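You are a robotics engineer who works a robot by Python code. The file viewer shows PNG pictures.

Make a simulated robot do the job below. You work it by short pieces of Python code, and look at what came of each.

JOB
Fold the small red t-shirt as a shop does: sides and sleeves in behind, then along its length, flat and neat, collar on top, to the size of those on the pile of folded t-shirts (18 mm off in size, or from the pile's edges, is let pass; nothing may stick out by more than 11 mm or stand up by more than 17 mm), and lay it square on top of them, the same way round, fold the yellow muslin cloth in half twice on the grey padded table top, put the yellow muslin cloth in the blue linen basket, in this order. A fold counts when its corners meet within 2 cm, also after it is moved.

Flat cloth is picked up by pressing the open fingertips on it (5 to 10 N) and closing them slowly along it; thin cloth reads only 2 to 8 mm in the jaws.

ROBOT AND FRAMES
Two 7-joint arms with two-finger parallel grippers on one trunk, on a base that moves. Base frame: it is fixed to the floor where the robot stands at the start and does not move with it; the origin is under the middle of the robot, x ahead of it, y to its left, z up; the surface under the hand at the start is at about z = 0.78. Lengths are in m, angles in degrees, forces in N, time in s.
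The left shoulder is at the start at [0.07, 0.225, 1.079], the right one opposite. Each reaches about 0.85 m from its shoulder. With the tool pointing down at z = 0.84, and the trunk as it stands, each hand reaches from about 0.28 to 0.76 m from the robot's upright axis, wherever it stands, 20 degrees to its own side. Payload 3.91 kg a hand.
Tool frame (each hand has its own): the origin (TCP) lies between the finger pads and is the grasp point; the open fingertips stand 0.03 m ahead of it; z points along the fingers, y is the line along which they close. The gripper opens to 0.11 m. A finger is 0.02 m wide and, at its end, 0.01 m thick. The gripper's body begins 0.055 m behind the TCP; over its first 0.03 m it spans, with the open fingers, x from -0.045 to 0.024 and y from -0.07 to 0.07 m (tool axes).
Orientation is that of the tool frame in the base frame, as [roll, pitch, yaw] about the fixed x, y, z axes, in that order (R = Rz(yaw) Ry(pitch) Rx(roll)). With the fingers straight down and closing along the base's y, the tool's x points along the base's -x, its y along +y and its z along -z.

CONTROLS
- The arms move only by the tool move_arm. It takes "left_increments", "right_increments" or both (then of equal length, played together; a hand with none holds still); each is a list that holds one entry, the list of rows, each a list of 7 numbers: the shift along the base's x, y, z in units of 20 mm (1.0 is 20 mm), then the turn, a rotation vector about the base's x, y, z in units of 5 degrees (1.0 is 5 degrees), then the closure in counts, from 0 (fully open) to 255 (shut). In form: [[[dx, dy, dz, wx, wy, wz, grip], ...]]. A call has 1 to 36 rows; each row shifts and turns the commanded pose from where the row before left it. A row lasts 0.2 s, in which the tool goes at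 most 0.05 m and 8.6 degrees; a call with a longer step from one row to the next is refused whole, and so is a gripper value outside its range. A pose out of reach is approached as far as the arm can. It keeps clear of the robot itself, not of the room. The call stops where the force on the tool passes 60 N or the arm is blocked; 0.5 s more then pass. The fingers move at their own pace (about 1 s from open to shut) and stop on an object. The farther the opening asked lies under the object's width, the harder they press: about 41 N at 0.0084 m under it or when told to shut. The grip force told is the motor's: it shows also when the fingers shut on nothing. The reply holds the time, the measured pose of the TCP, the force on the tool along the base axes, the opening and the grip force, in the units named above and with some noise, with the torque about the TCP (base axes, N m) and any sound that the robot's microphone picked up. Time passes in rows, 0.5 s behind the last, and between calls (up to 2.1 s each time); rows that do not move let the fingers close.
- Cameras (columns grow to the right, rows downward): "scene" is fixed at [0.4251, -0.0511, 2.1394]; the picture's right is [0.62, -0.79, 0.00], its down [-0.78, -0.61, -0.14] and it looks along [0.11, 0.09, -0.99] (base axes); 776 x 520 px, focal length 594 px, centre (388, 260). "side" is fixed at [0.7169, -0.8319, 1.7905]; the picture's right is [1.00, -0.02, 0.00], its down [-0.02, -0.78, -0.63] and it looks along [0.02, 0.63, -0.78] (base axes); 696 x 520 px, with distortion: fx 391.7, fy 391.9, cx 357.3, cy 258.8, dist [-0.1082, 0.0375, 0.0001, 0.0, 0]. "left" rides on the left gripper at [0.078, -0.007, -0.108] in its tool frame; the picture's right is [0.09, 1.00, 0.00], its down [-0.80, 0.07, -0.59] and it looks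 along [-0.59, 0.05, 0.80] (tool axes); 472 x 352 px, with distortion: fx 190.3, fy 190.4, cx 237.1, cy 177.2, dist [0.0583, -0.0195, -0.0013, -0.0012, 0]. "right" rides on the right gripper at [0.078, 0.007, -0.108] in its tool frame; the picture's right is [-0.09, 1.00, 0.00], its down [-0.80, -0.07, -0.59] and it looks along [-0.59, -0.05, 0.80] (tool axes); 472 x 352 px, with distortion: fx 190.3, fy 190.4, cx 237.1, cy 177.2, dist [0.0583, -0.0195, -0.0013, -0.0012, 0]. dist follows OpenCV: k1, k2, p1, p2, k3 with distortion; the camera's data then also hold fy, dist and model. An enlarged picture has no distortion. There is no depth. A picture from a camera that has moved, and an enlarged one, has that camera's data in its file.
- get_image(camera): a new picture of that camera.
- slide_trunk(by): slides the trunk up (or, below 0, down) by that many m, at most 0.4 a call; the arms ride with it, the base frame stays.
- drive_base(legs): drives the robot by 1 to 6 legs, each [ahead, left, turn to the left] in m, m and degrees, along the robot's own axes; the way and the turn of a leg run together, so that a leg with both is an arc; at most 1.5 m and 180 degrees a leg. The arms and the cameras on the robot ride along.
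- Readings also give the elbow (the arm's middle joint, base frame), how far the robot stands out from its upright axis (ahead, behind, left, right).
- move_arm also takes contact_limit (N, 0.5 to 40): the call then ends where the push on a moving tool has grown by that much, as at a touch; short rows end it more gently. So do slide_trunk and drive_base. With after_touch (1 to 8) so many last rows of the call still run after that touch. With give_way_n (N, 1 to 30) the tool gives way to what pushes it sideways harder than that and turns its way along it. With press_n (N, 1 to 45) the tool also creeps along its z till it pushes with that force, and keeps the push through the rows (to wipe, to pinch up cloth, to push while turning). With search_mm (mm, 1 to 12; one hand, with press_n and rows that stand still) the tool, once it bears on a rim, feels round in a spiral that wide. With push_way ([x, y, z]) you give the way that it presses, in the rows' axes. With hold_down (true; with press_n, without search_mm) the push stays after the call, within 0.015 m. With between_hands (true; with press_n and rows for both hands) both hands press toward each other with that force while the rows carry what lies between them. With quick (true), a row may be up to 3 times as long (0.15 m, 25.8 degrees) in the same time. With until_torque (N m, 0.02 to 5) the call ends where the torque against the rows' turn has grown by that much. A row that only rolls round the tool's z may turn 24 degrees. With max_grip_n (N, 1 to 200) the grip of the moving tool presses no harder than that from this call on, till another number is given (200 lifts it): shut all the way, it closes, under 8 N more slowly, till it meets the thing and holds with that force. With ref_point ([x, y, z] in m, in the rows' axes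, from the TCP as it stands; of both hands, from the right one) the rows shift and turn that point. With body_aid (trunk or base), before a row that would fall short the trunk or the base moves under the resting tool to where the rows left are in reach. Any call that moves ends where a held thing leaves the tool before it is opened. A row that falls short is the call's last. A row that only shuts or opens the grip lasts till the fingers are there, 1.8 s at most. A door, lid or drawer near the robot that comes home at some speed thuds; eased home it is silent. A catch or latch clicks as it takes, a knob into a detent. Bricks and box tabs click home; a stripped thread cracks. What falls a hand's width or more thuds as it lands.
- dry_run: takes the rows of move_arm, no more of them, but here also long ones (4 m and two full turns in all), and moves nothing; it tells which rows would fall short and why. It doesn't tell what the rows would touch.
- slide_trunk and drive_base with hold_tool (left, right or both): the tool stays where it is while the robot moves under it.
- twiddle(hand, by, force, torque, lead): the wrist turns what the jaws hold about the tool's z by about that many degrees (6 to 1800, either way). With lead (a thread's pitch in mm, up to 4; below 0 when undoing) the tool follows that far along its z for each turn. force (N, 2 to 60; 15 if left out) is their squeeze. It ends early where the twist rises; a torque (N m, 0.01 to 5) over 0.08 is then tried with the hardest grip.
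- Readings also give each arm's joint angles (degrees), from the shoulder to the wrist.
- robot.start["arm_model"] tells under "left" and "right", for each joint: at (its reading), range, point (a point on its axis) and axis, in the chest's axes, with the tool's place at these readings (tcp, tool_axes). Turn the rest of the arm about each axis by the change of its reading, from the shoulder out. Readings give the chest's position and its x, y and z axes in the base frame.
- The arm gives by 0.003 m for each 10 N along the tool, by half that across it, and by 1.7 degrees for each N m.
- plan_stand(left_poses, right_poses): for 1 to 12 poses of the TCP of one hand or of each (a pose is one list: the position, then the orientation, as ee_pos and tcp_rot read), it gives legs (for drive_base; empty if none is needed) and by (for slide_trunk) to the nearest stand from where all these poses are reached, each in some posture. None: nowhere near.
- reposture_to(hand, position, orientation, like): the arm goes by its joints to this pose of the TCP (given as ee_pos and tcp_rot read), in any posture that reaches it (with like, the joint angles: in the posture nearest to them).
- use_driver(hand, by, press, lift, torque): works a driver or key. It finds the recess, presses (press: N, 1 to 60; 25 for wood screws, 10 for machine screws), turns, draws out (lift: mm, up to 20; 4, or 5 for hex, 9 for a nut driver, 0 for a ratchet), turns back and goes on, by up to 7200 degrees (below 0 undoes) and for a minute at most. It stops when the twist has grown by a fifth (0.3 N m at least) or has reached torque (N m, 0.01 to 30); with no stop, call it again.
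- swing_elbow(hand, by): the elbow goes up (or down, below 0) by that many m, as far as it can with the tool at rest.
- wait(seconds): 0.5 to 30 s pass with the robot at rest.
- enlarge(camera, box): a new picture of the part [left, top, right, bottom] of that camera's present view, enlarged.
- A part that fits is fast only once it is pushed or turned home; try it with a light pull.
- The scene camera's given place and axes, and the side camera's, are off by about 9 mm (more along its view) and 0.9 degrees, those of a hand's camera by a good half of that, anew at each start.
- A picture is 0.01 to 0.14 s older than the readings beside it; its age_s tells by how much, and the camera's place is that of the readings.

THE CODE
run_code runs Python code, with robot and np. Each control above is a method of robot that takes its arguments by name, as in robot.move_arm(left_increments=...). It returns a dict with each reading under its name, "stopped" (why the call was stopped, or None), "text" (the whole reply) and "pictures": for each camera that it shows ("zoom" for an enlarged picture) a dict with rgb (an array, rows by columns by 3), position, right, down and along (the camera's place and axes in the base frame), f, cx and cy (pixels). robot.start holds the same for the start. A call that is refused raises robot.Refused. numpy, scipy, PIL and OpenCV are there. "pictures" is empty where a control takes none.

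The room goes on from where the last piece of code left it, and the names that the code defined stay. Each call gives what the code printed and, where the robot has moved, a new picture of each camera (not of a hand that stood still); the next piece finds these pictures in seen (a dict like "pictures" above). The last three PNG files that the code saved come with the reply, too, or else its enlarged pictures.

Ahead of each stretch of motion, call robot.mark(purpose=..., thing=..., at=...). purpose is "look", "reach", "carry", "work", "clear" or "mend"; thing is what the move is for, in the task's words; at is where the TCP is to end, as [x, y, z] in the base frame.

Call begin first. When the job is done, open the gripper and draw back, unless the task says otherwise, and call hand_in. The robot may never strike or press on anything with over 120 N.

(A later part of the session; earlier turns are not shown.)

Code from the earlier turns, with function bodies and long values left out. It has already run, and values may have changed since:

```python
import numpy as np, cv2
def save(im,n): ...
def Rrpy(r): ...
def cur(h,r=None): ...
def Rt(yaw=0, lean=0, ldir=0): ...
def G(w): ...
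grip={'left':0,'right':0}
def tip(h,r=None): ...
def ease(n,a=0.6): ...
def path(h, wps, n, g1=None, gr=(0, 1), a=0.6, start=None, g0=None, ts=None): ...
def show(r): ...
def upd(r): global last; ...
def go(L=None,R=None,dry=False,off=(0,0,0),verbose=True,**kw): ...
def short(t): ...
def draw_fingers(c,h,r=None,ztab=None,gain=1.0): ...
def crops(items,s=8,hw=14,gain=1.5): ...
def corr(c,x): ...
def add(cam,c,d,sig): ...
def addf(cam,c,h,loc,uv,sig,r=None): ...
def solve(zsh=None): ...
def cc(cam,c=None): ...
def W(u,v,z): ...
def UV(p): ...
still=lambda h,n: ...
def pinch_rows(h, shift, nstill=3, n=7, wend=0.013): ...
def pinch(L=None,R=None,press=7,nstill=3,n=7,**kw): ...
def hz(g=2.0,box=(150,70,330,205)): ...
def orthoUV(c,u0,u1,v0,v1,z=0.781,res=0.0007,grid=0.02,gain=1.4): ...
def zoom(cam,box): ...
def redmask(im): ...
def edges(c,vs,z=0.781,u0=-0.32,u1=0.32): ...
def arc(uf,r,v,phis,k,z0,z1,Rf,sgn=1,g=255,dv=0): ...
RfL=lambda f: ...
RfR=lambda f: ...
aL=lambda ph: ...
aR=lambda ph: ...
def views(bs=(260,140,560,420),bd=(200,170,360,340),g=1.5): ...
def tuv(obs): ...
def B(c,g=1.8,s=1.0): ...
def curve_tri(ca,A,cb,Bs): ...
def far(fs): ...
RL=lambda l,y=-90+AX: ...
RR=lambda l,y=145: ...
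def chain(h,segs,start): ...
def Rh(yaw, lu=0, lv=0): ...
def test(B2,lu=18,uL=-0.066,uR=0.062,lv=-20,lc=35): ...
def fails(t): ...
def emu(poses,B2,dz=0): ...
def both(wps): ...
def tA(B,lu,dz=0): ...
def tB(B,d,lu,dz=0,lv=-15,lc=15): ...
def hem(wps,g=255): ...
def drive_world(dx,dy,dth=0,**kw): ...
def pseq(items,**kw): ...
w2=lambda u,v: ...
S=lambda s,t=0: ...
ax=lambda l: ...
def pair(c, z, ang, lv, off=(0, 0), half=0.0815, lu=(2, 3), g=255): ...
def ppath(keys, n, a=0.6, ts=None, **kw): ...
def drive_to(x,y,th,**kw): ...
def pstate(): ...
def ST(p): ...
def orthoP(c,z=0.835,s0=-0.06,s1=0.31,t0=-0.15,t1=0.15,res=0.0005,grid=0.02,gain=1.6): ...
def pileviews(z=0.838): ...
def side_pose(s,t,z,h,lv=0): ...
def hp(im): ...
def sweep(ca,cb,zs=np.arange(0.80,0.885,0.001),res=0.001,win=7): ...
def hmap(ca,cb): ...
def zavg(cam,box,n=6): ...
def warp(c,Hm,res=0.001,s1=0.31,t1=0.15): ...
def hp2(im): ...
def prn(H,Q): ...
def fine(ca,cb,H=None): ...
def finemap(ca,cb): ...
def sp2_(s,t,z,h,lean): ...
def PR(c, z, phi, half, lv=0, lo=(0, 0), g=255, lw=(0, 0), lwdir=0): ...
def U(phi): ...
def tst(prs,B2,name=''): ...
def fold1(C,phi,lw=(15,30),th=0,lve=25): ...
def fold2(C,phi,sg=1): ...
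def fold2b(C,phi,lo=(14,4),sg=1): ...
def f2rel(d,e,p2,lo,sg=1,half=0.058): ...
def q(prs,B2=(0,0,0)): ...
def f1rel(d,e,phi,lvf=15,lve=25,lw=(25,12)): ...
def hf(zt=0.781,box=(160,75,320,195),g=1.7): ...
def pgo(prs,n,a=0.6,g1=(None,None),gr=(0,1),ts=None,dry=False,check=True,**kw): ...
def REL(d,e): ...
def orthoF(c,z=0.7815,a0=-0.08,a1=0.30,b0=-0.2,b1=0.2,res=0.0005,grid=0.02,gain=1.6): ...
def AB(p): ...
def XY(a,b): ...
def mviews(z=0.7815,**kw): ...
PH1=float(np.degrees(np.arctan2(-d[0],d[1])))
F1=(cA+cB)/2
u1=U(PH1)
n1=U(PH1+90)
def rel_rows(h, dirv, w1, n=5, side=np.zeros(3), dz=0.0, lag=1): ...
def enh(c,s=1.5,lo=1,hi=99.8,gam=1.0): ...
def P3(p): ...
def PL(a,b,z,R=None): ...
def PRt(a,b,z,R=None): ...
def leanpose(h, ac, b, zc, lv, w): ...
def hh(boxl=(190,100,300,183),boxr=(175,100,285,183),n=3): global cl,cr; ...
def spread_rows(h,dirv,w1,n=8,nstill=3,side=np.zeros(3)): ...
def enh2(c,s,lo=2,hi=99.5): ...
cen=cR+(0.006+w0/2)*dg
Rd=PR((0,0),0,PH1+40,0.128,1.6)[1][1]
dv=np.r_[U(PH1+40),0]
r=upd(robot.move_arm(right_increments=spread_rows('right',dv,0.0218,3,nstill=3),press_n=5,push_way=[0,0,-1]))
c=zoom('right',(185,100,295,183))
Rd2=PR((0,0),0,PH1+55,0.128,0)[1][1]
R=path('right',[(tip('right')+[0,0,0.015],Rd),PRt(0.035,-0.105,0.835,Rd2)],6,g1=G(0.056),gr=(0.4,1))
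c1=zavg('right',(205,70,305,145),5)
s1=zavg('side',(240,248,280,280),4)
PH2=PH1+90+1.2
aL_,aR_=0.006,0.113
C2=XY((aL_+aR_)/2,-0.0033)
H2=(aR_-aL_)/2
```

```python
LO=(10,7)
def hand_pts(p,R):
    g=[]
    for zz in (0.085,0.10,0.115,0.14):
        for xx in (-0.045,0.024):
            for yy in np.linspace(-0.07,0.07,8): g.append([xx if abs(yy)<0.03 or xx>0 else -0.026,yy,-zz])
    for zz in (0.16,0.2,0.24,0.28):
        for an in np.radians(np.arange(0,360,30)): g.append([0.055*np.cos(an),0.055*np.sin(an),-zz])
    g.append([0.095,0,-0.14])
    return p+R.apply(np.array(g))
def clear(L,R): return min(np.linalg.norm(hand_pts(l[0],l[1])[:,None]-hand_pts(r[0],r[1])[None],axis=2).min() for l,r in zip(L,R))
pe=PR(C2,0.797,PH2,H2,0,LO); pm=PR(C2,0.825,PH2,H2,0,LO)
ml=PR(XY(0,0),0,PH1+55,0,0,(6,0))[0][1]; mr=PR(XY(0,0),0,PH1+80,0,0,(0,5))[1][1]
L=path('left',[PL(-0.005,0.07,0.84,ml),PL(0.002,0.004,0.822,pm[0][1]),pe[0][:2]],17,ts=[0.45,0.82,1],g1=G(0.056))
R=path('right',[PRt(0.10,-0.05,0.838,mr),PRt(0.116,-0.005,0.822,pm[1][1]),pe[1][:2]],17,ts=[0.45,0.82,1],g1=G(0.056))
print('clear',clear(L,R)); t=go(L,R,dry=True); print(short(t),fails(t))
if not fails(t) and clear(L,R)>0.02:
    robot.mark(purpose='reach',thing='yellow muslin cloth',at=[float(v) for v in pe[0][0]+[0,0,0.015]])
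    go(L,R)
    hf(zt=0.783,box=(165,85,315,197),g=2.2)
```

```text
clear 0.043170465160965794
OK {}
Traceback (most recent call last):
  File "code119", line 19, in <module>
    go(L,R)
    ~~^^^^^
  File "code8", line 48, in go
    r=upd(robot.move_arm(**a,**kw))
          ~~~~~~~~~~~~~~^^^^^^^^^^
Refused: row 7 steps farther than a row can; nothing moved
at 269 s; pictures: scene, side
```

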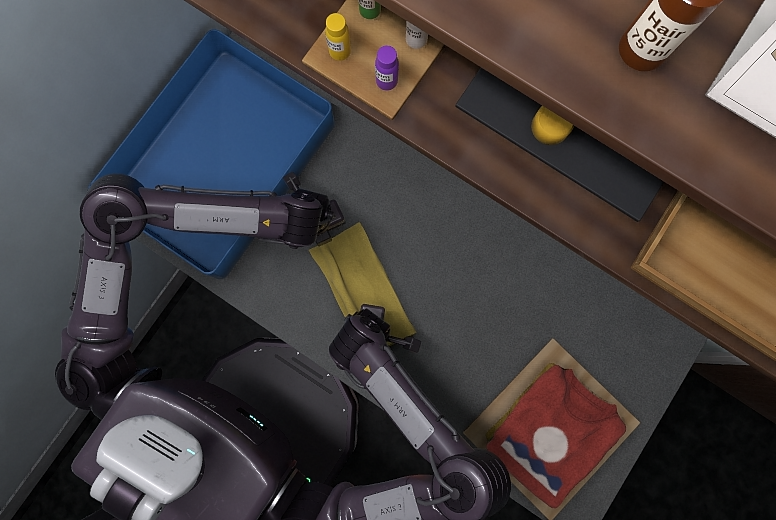

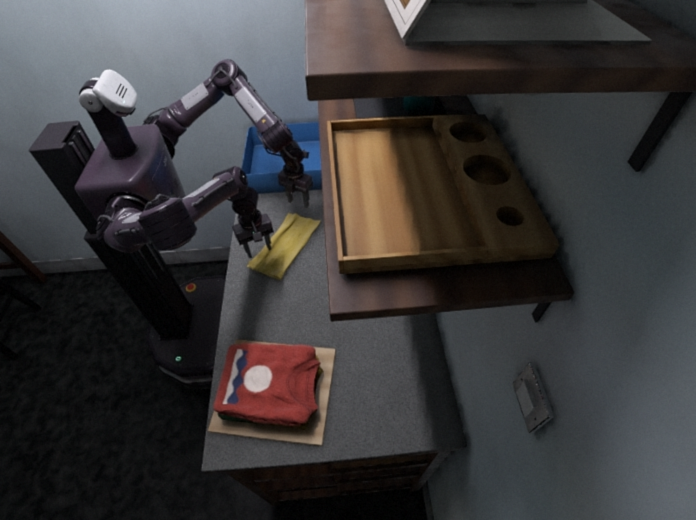

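```python
L=path('left',[PL(-0.005,0.07,0.84,ml),PL(0.002,0.004,0.822,pm[0][1]),pe[0][:2]],20,ts=[0.48,0.83,1],g1=G(0.056),a=0.5)
R=path('right',[PRt(0.10,-0.05,0.838,mr),PRt(0.116,-0.005,0.822,pm[1][1]),pe[1][:2]],20,ts=[0.48,0.83,1],g1=G(0.056),a=0.5)
print('clear',clear(L,R)); t=go(L,R,dry=True); print(short(t),fails(t))
if not fails(t) and clear(L,R)>0.02:
    go(L,R)
    hf(zt=0.783,box=(165,85,315,197),g=2.2)
```

```text
clear 0.043170465160965746
OK {}
t 273.0 stopped None
  left tip [0.4463 0.0885 0.7967] rot [180.0, 10.2, 154.5] F [1.4, 0.0, -0.8] w 0.0562 gf 0.1 q [106.9, 13.8, -104.8, 110.6, -70.2, 2.0, 156.4]
  right tip [0.543  0.0428 0.7969] rot [-180.0, 6.9, -25.6] F [0.2, -0.4, 1.1] w 0.0558 gf 0.1 q [116.9, 16.5, -127.3, 89.3, -59.5, 32.5, 12.3]
  base [0.033, 0.0796, 5.0] chest [0.0382, 0.0791, 1.0784]
at 273 s; pictures: scene, right, left, side, hz.png
```

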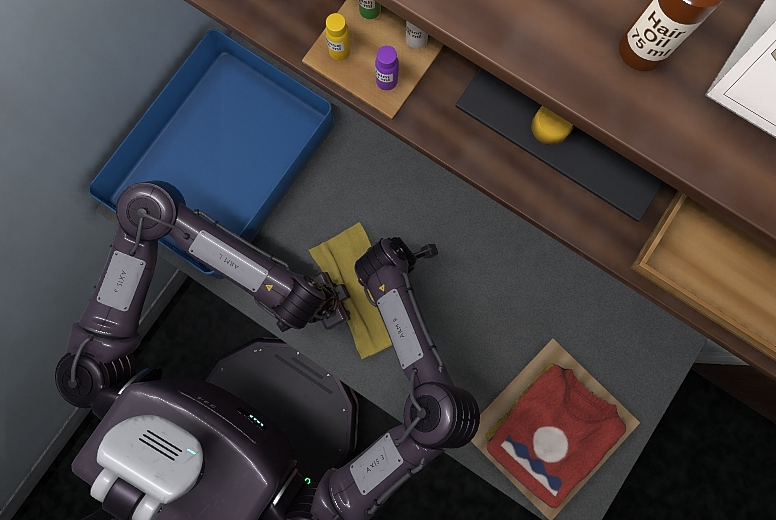

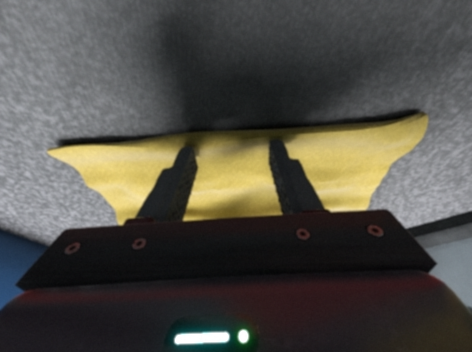

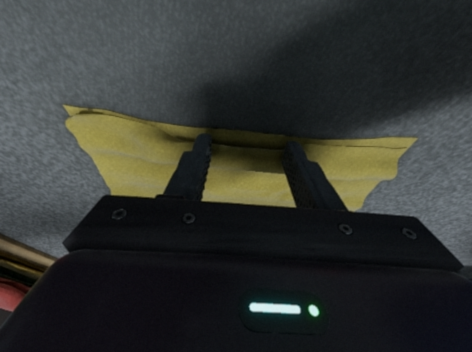

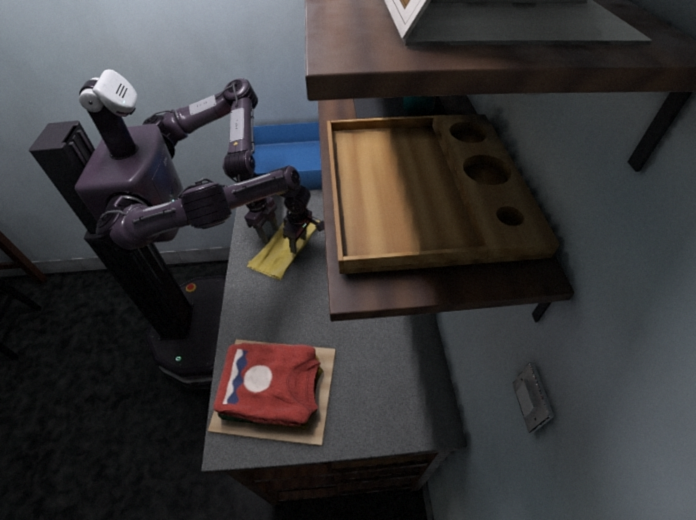

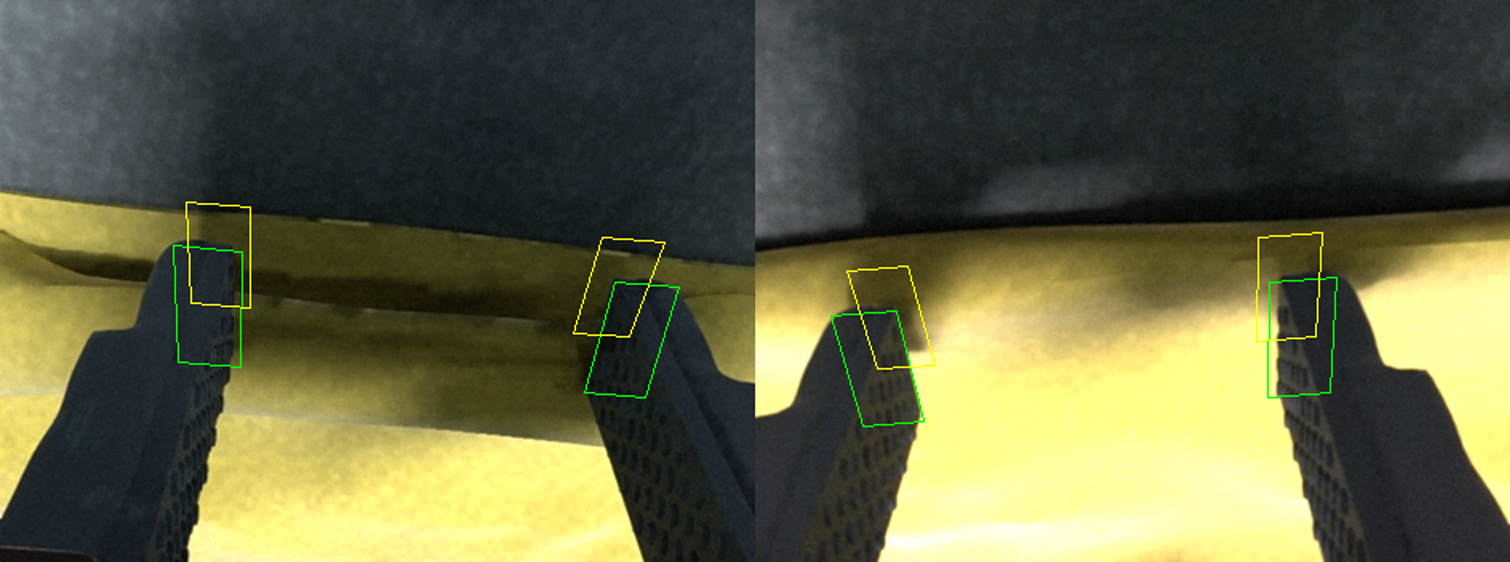

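```python
ms=zavg('scene',(290,205,440,370),3); md=zavg('side',(215,175,345,295),2)
save(orthoF(ms,0.783,a0=-0.04,a1=0.16,b0=-0.18,b1=0.18,res=0.00025,grid=0.01),'m.png')
print(AB(tip('left')),AB(tip('right')))
c1=zavg('left',(40,80,160,170),4); c2=zavg('left',(330,100,450,190),4)
save(np.hstack([enh(c1,1.7),enh(c2,1.7)]),'h.png')
```

```text
[ 0.0062 -0.005 ] [ 0.1132 -0.0028]
at 273 s; pictures: m.png, h.png
```

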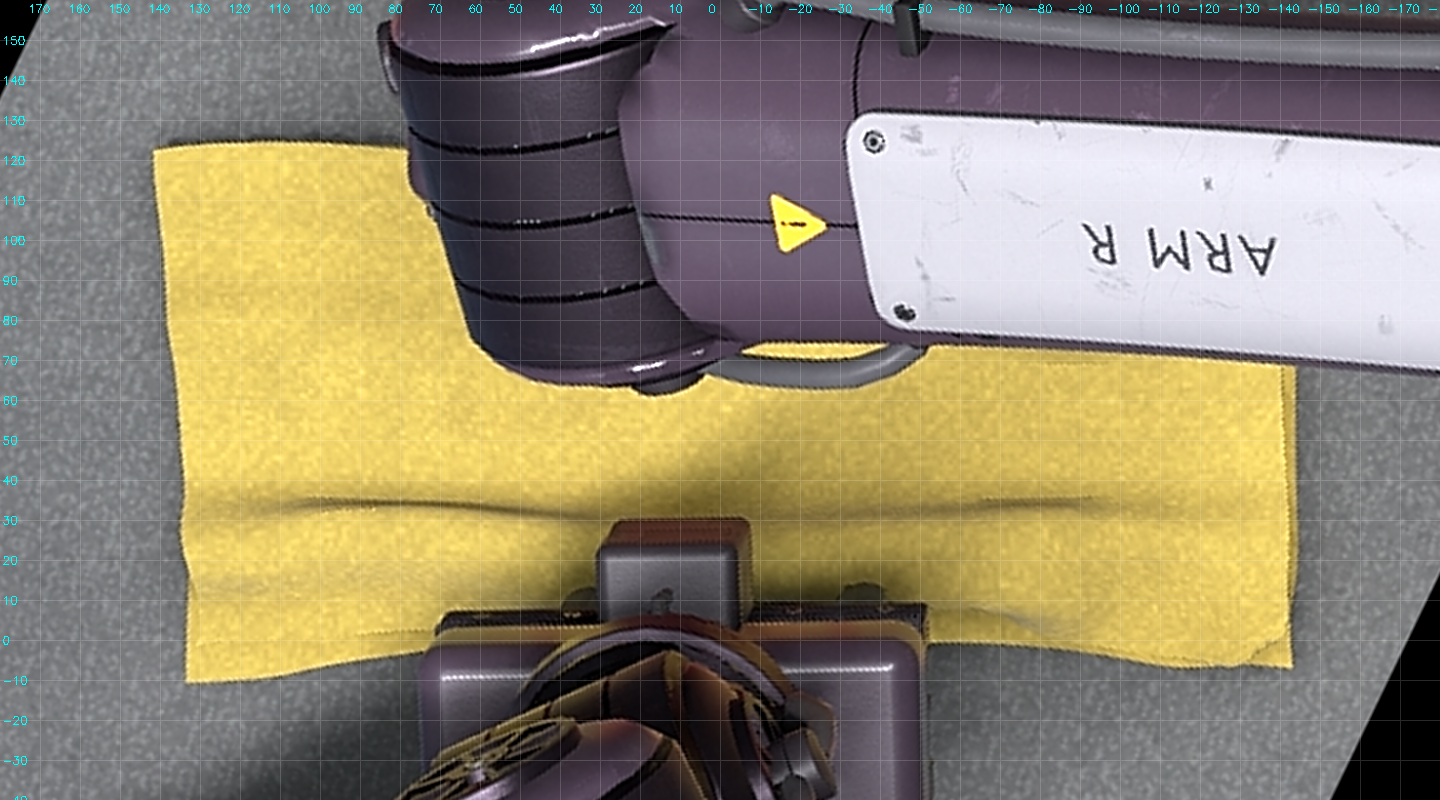

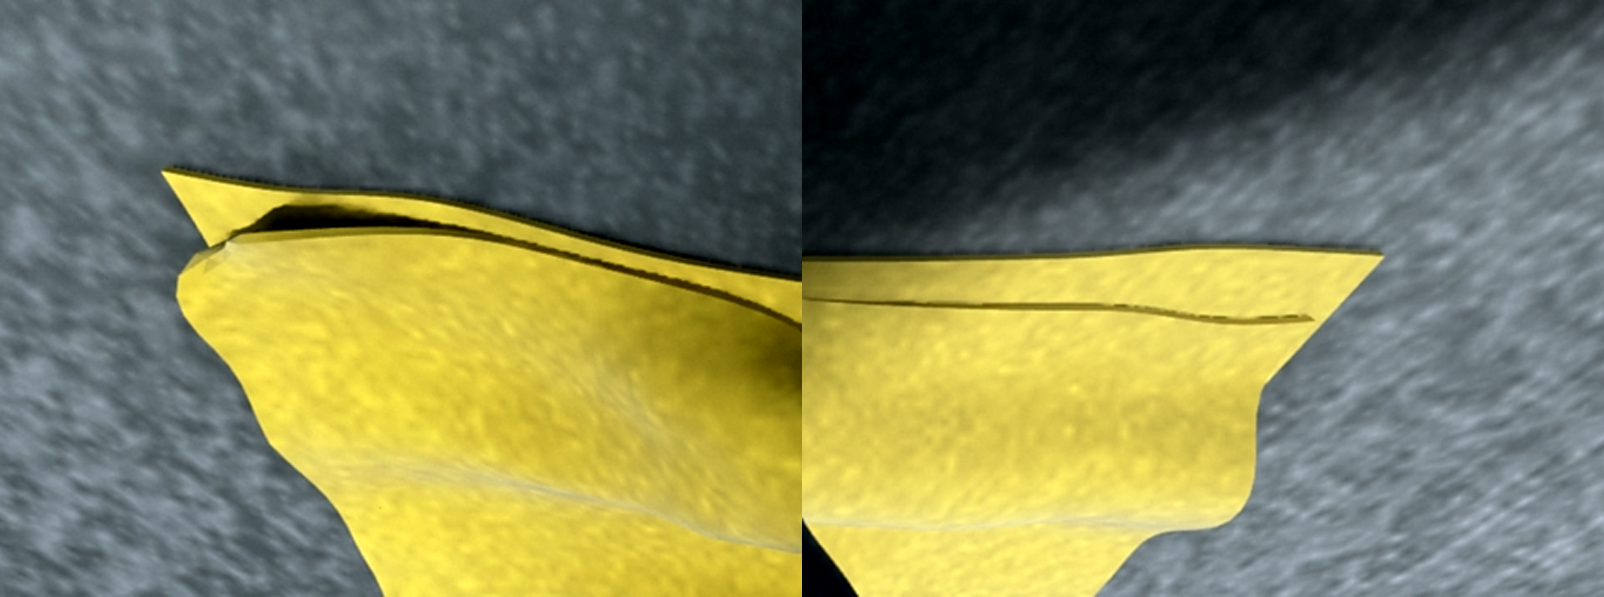

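```python
RL2,RR2=pe[0][1],pe[1][1]
go(path('left',[PL(0.0072,-0.0038,0.7845,RL2)],3,a=0.3),path('right',[PRt(0.1148,-0.0018,0.785,RR2)],3,a=0.3))
robot.mark(purpose='work',thing='yellow muslin cloth',at=[float(v) for v in cur('left')[0]])
r=pinch(np.zeros(3),np.zeros(3),press=8,nstill=4,n=9,push_way=[0,0,-1])
hh((180,95,300,185),(175,95,295,185))
ms=zavg('scene',(290,205,440,370),2); save(orthoF(ms,0.783,a0=-0.04,a1=0.16,b0=-0.18,b1=0.18,res=0.0003,grid=0.01),'m.png')
```

```text
t 274.7 stopped None
  left tip [0.4485 0.0898 0.7851] rot [-180.0, 10.2, 155.0] F [3.0, 1.0, 0.0] w 0.0562 gf 0.1 q [105.6, 13.6, -105.8, 109.8, -69.4, 0.7, 156.1]
  right tip [0.5448 0.0435 0.7851] rot [-180.0, 7.0, -25.1] F [1.7, 0.8, 1.0] w 0.0558 gf 0.0 q [115.4, 16.0, -127.8, 88.4, -58.7, 31.8, 11.7]
  base [0.033, 0.0796, 5.0] chest [0.0381, 0.0792, 1.0784]
t 287.0 stopped None
  left tip [0.4489 0.0886 0.783 ] rot [179.8, 10.5, 155.2] F [4.3, -1.0, 7.4] w 0.0051 gf 8.9 q [105.0, 13.3, -105.8, 109.4, -69.5, -0.1, 156.2]
  right tip [0.5446 0.0446 0.7834] rot [-179.9, 6.9, -25.1] F [-1.8, 0.6, 9.7] w 0.0047 gf 5.7 q [114.7, 15.9, -127.4, 87.9, -58.9, 31.4, 11.4]
  base [0.033, 0.0796, 5.0] chest [0.0364, 0.0792, 1.0785]
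at 287 s; pictures: scene, right, left, side, h.png, m.png
```

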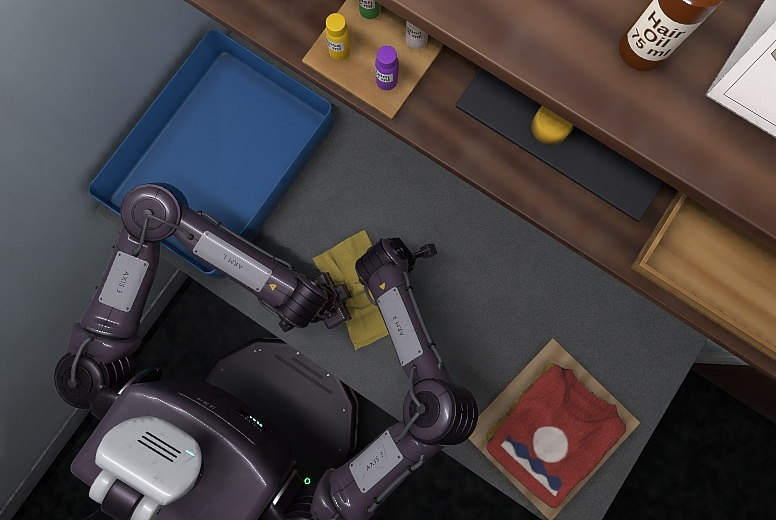

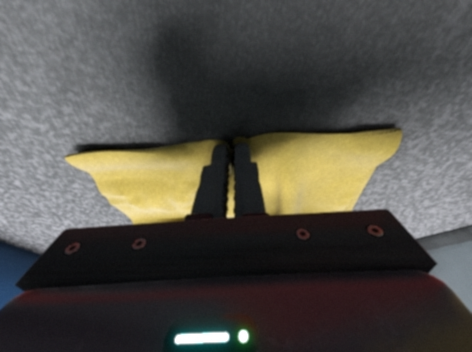

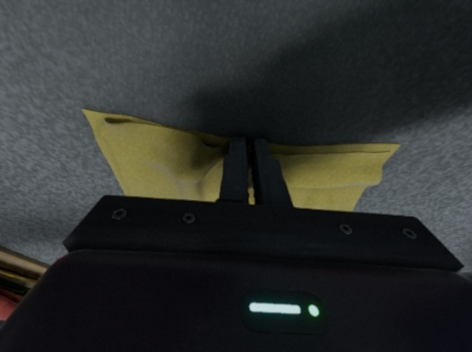

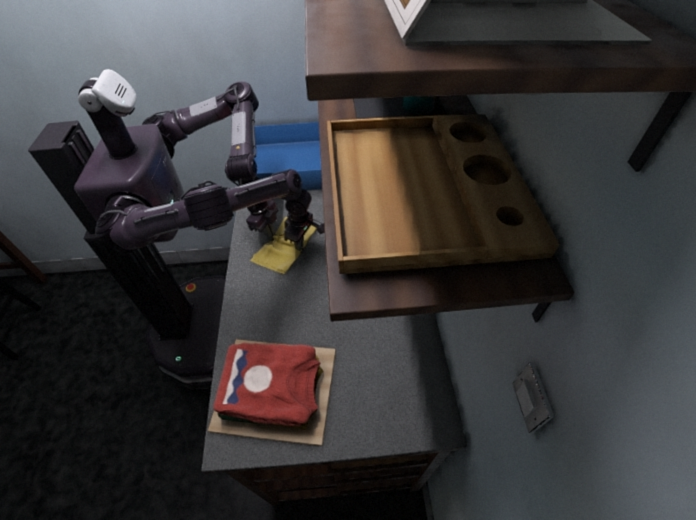

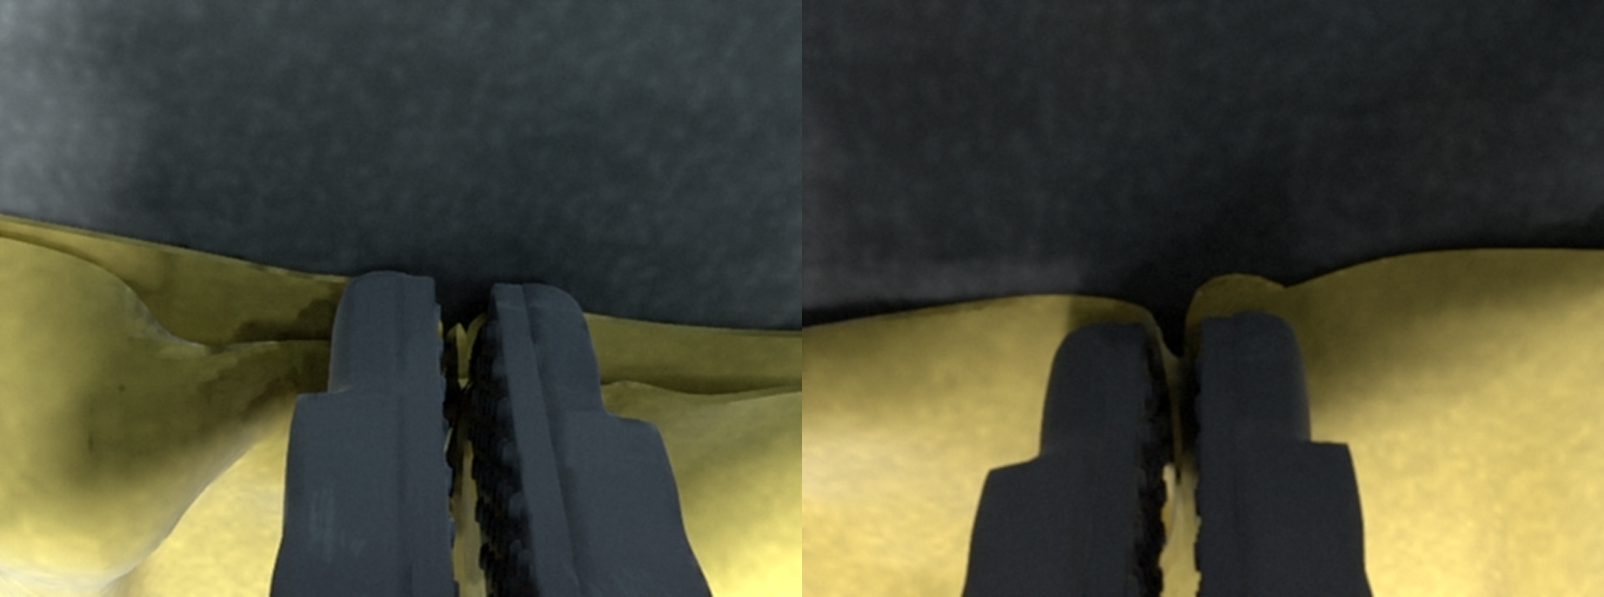

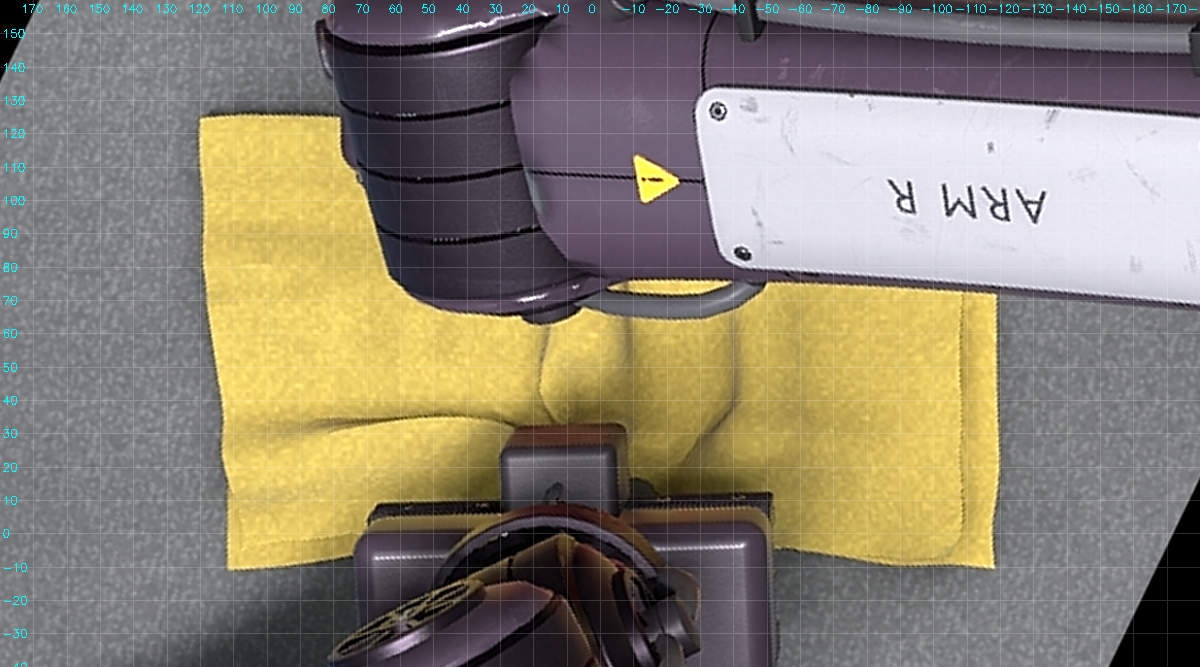

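```python
m=(tip('left')+tip('right'))/2; d=tip('left')-tip('right'); H2=np.linalg.norm(d)/2; PHc=float(np.degrees(np.arctan2(-d[0],d[1]))); print(m,H2,PHc)
for ph,cs in ((65,(0.48,0.03)),(40,(0.46,0.04)),(10,(0.44,0.08))):
    c_=np.array(cs); u=U(ph)
    prs=[PR(m[:2],0.90,PH2,H2,0,LO),PR(c_,0.925,ph,H2,0,LO),PR(c_+0.08*u,0.85,ph,H2,-8,LO),PR(c_+0.16*u,0.79,ph,H2,-15,LO),PR(c_+0.18*u,0.83,ph,H2,-15,LO)]
    t=go([p[0] for p in prs],[p[1] for p in prs],dry=True); print(ph,short(t),fails(t))
```

```text
[0.4967 0.0666 0.7832] 0.0526490066297645 65.28478612281425
65 right row 4, 5  short by 0.042 m and 3.0 {'right': ([4, 5], "the arm would meet the robot's body")}
40 right row 4, 5  short by 0.025 m and 2.0 {'right': ([4, 5], 'joint 3 at its end')}
10 OK {}
at 287 s; pictures: scene, side
```

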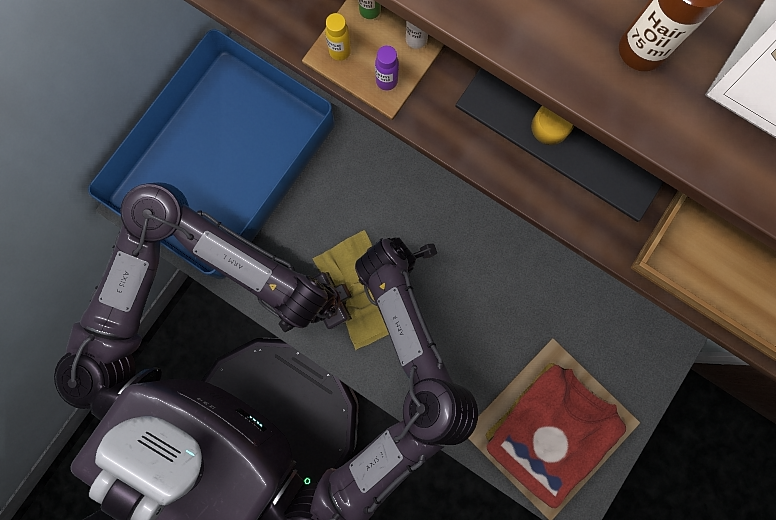

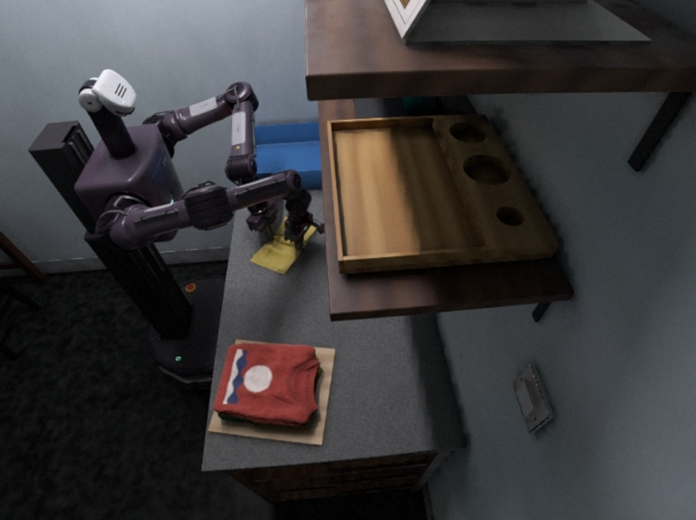

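```python
H2=0.053; cS=np.array([0.43,0.09]); PH3=8.0
prs=[PR(m[:2],0.84,PH2+0.3,H2,0,LO),PR(m[:2],0.905,PH2,H2,0,LO)]
for k_,z in ((0.15,0.927),(0.35,0.932),(0.55,0.932),(0.78,0.931),(1.0,0.93)):
    prs.append(PR(m[:2]+(cS-m[:2])*k_,z,PH2+(PH3-PH2)*k_,H2,0,LO))
ts=[0.2,0.42,0.54,0.65,0.76,0.88,1]
robot.mark(purpose='work',thing='yellow muslin cloth',at=[float(v) for v in prs[-1][0][0]+[0,0,0.03]])
pgo(prs,26,ts=ts)
hh((160,70,320,190),(155,70,315,190))
sd=zavg('side',(215,170,335,290),2); save(enh(sd,1.5),'p2.png')
```

```text
sep 0.1054..0.1062
t 292.6 stopped None
  left tip [0.4221 0.1437 0.9263] rot [-179.7, 9.4, 97.8] F [1.2, -0.2, -2.8] w 0.0051 gf 9.2 q [128.3, 29.4, -104.6, 117.0, -68.1, 31.4, 95.0]
  right tip [0.4372 0.0363 0.9258] rot [-179.9, 6.8, -81.9] F [2.6, 1.8, -1.3] w 0.0027 gf 41.3 q [130.7, 34.2, -108.1, 118.2, -71.5, 32.7, 82.6]
  base [0.033, 0.0797, 5.0] chest [0.0372, 0.0793, 1.0784]
at 293 s; pictures: scene, right, left, side, h.png, p2.png
```

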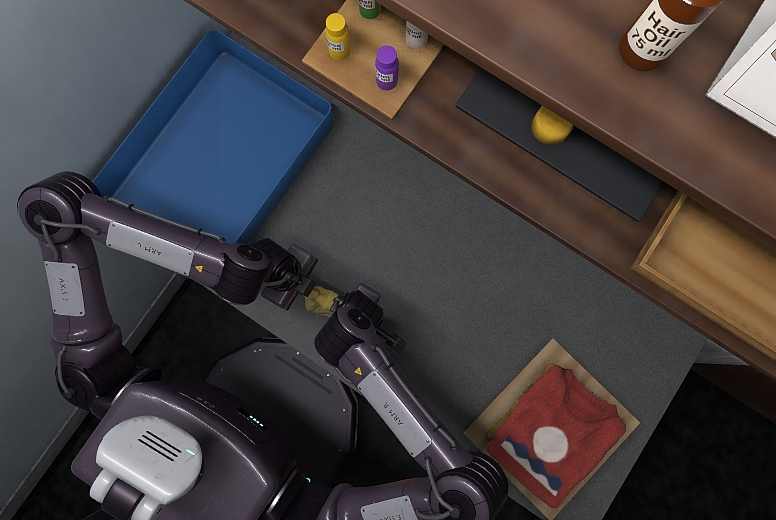

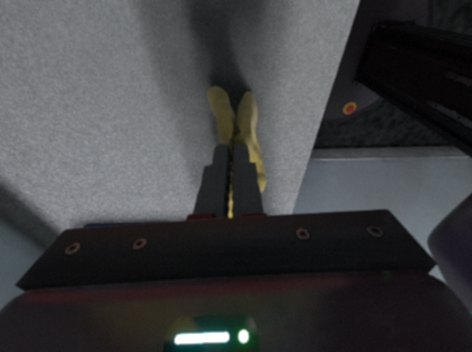

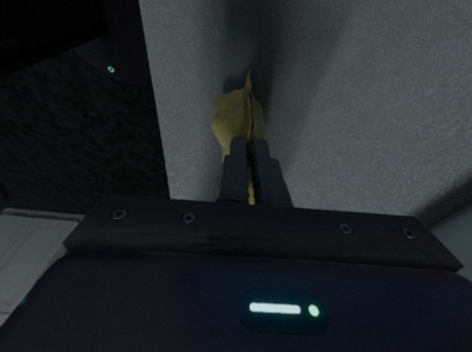

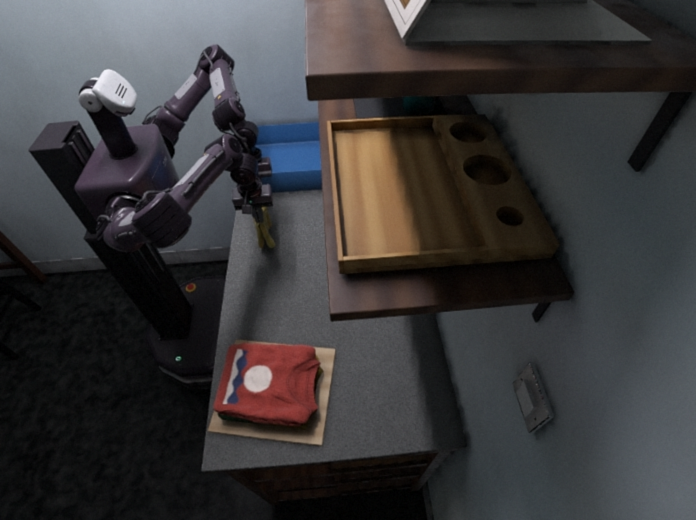

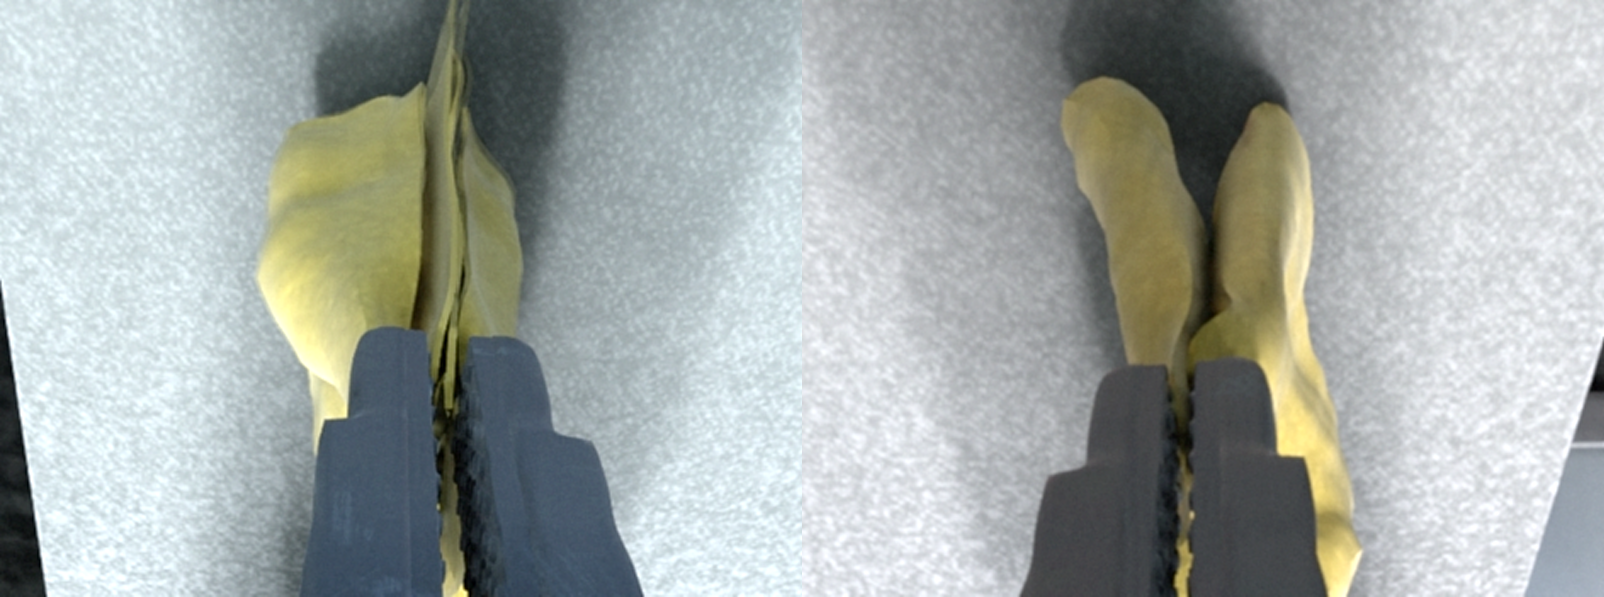

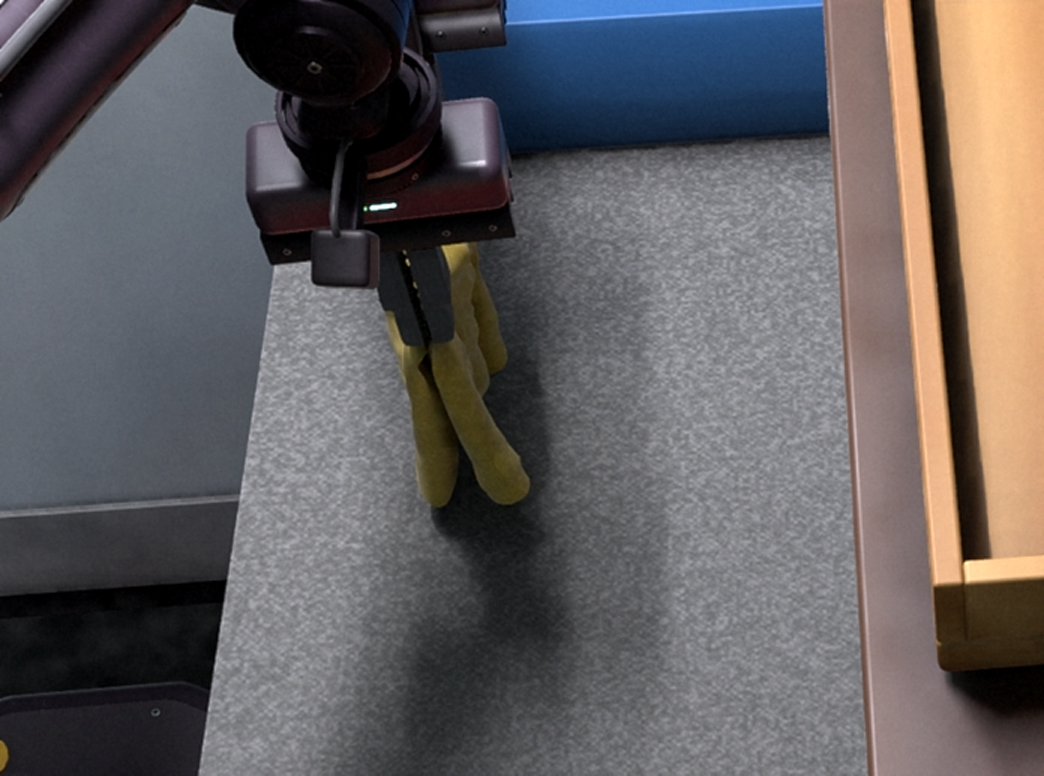

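```python
c1=zavg('left',(190,55,290,130),4); save(enh(c1,2.0),'p1.png')
u3_=U(PH3)
prs=[PR(cS+0.022*u3_,0.905,PH3,H2,-2,LO),PR(cS+0.068*u3_,0.876,PH3,H2,-6,LO),PR(cS+0.125*u3_,0.83,PH3,H2,-11,LO),PR(cS+0.175*u3_,0.7945,PH3,H2,-15,LO)]
robot.mark(purpose='work',thing='yellow muslin cloth',at=[float(v) for v in prs[-1][0][0]+[0,0,0.03]])
pgo(prs,18,a=0.5)
F1o,u1o,n1o=F1.copy(),u1.copy(),n1.copy()
F1=cS+0.06*u3_; u1=u3_; n1=U(PH3+90)
cl=zavg('left',(70,70,290,235),3); cr=zavg('right',(190,60,410,225),3); save(np.hstack([enh(cl,1.7),enh(cr,1.7)]),'h.png')
ms,md=mviews(z=0.784,a0=-0.05,a1=0.17,b0=-0.12,b1=0.12,res=0.0003,grid=0.01)
```

```text
sep 0.1056..0.1077
t 297.8 stopped None
  left tip [0.5966 0.1665 0.7941] rot [-165.0, 9.7, 100.4] F [1.1, 2.0, -1.5] w 0.0051 gf 9.2 q [107.1, 2.2, -131.0, 56.0, -62.3, 53.7, 61.7]
  right tip [0.6106 0.062  0.7941] rot [165.1, 7.0, -83.6] F [0.3, 1.0, -0.9] w 0.0027 gf 41.1 q [106.7, -1.1, -135.9, 50.6, -67.7, 57.1, 48.7]
  base [0.033, 0.0796, 5.0] chest [0.039, 0.0795, 1.0789]
at 298 s; pictures: scene, right, left, side, p1.png, h.png, m.png
```

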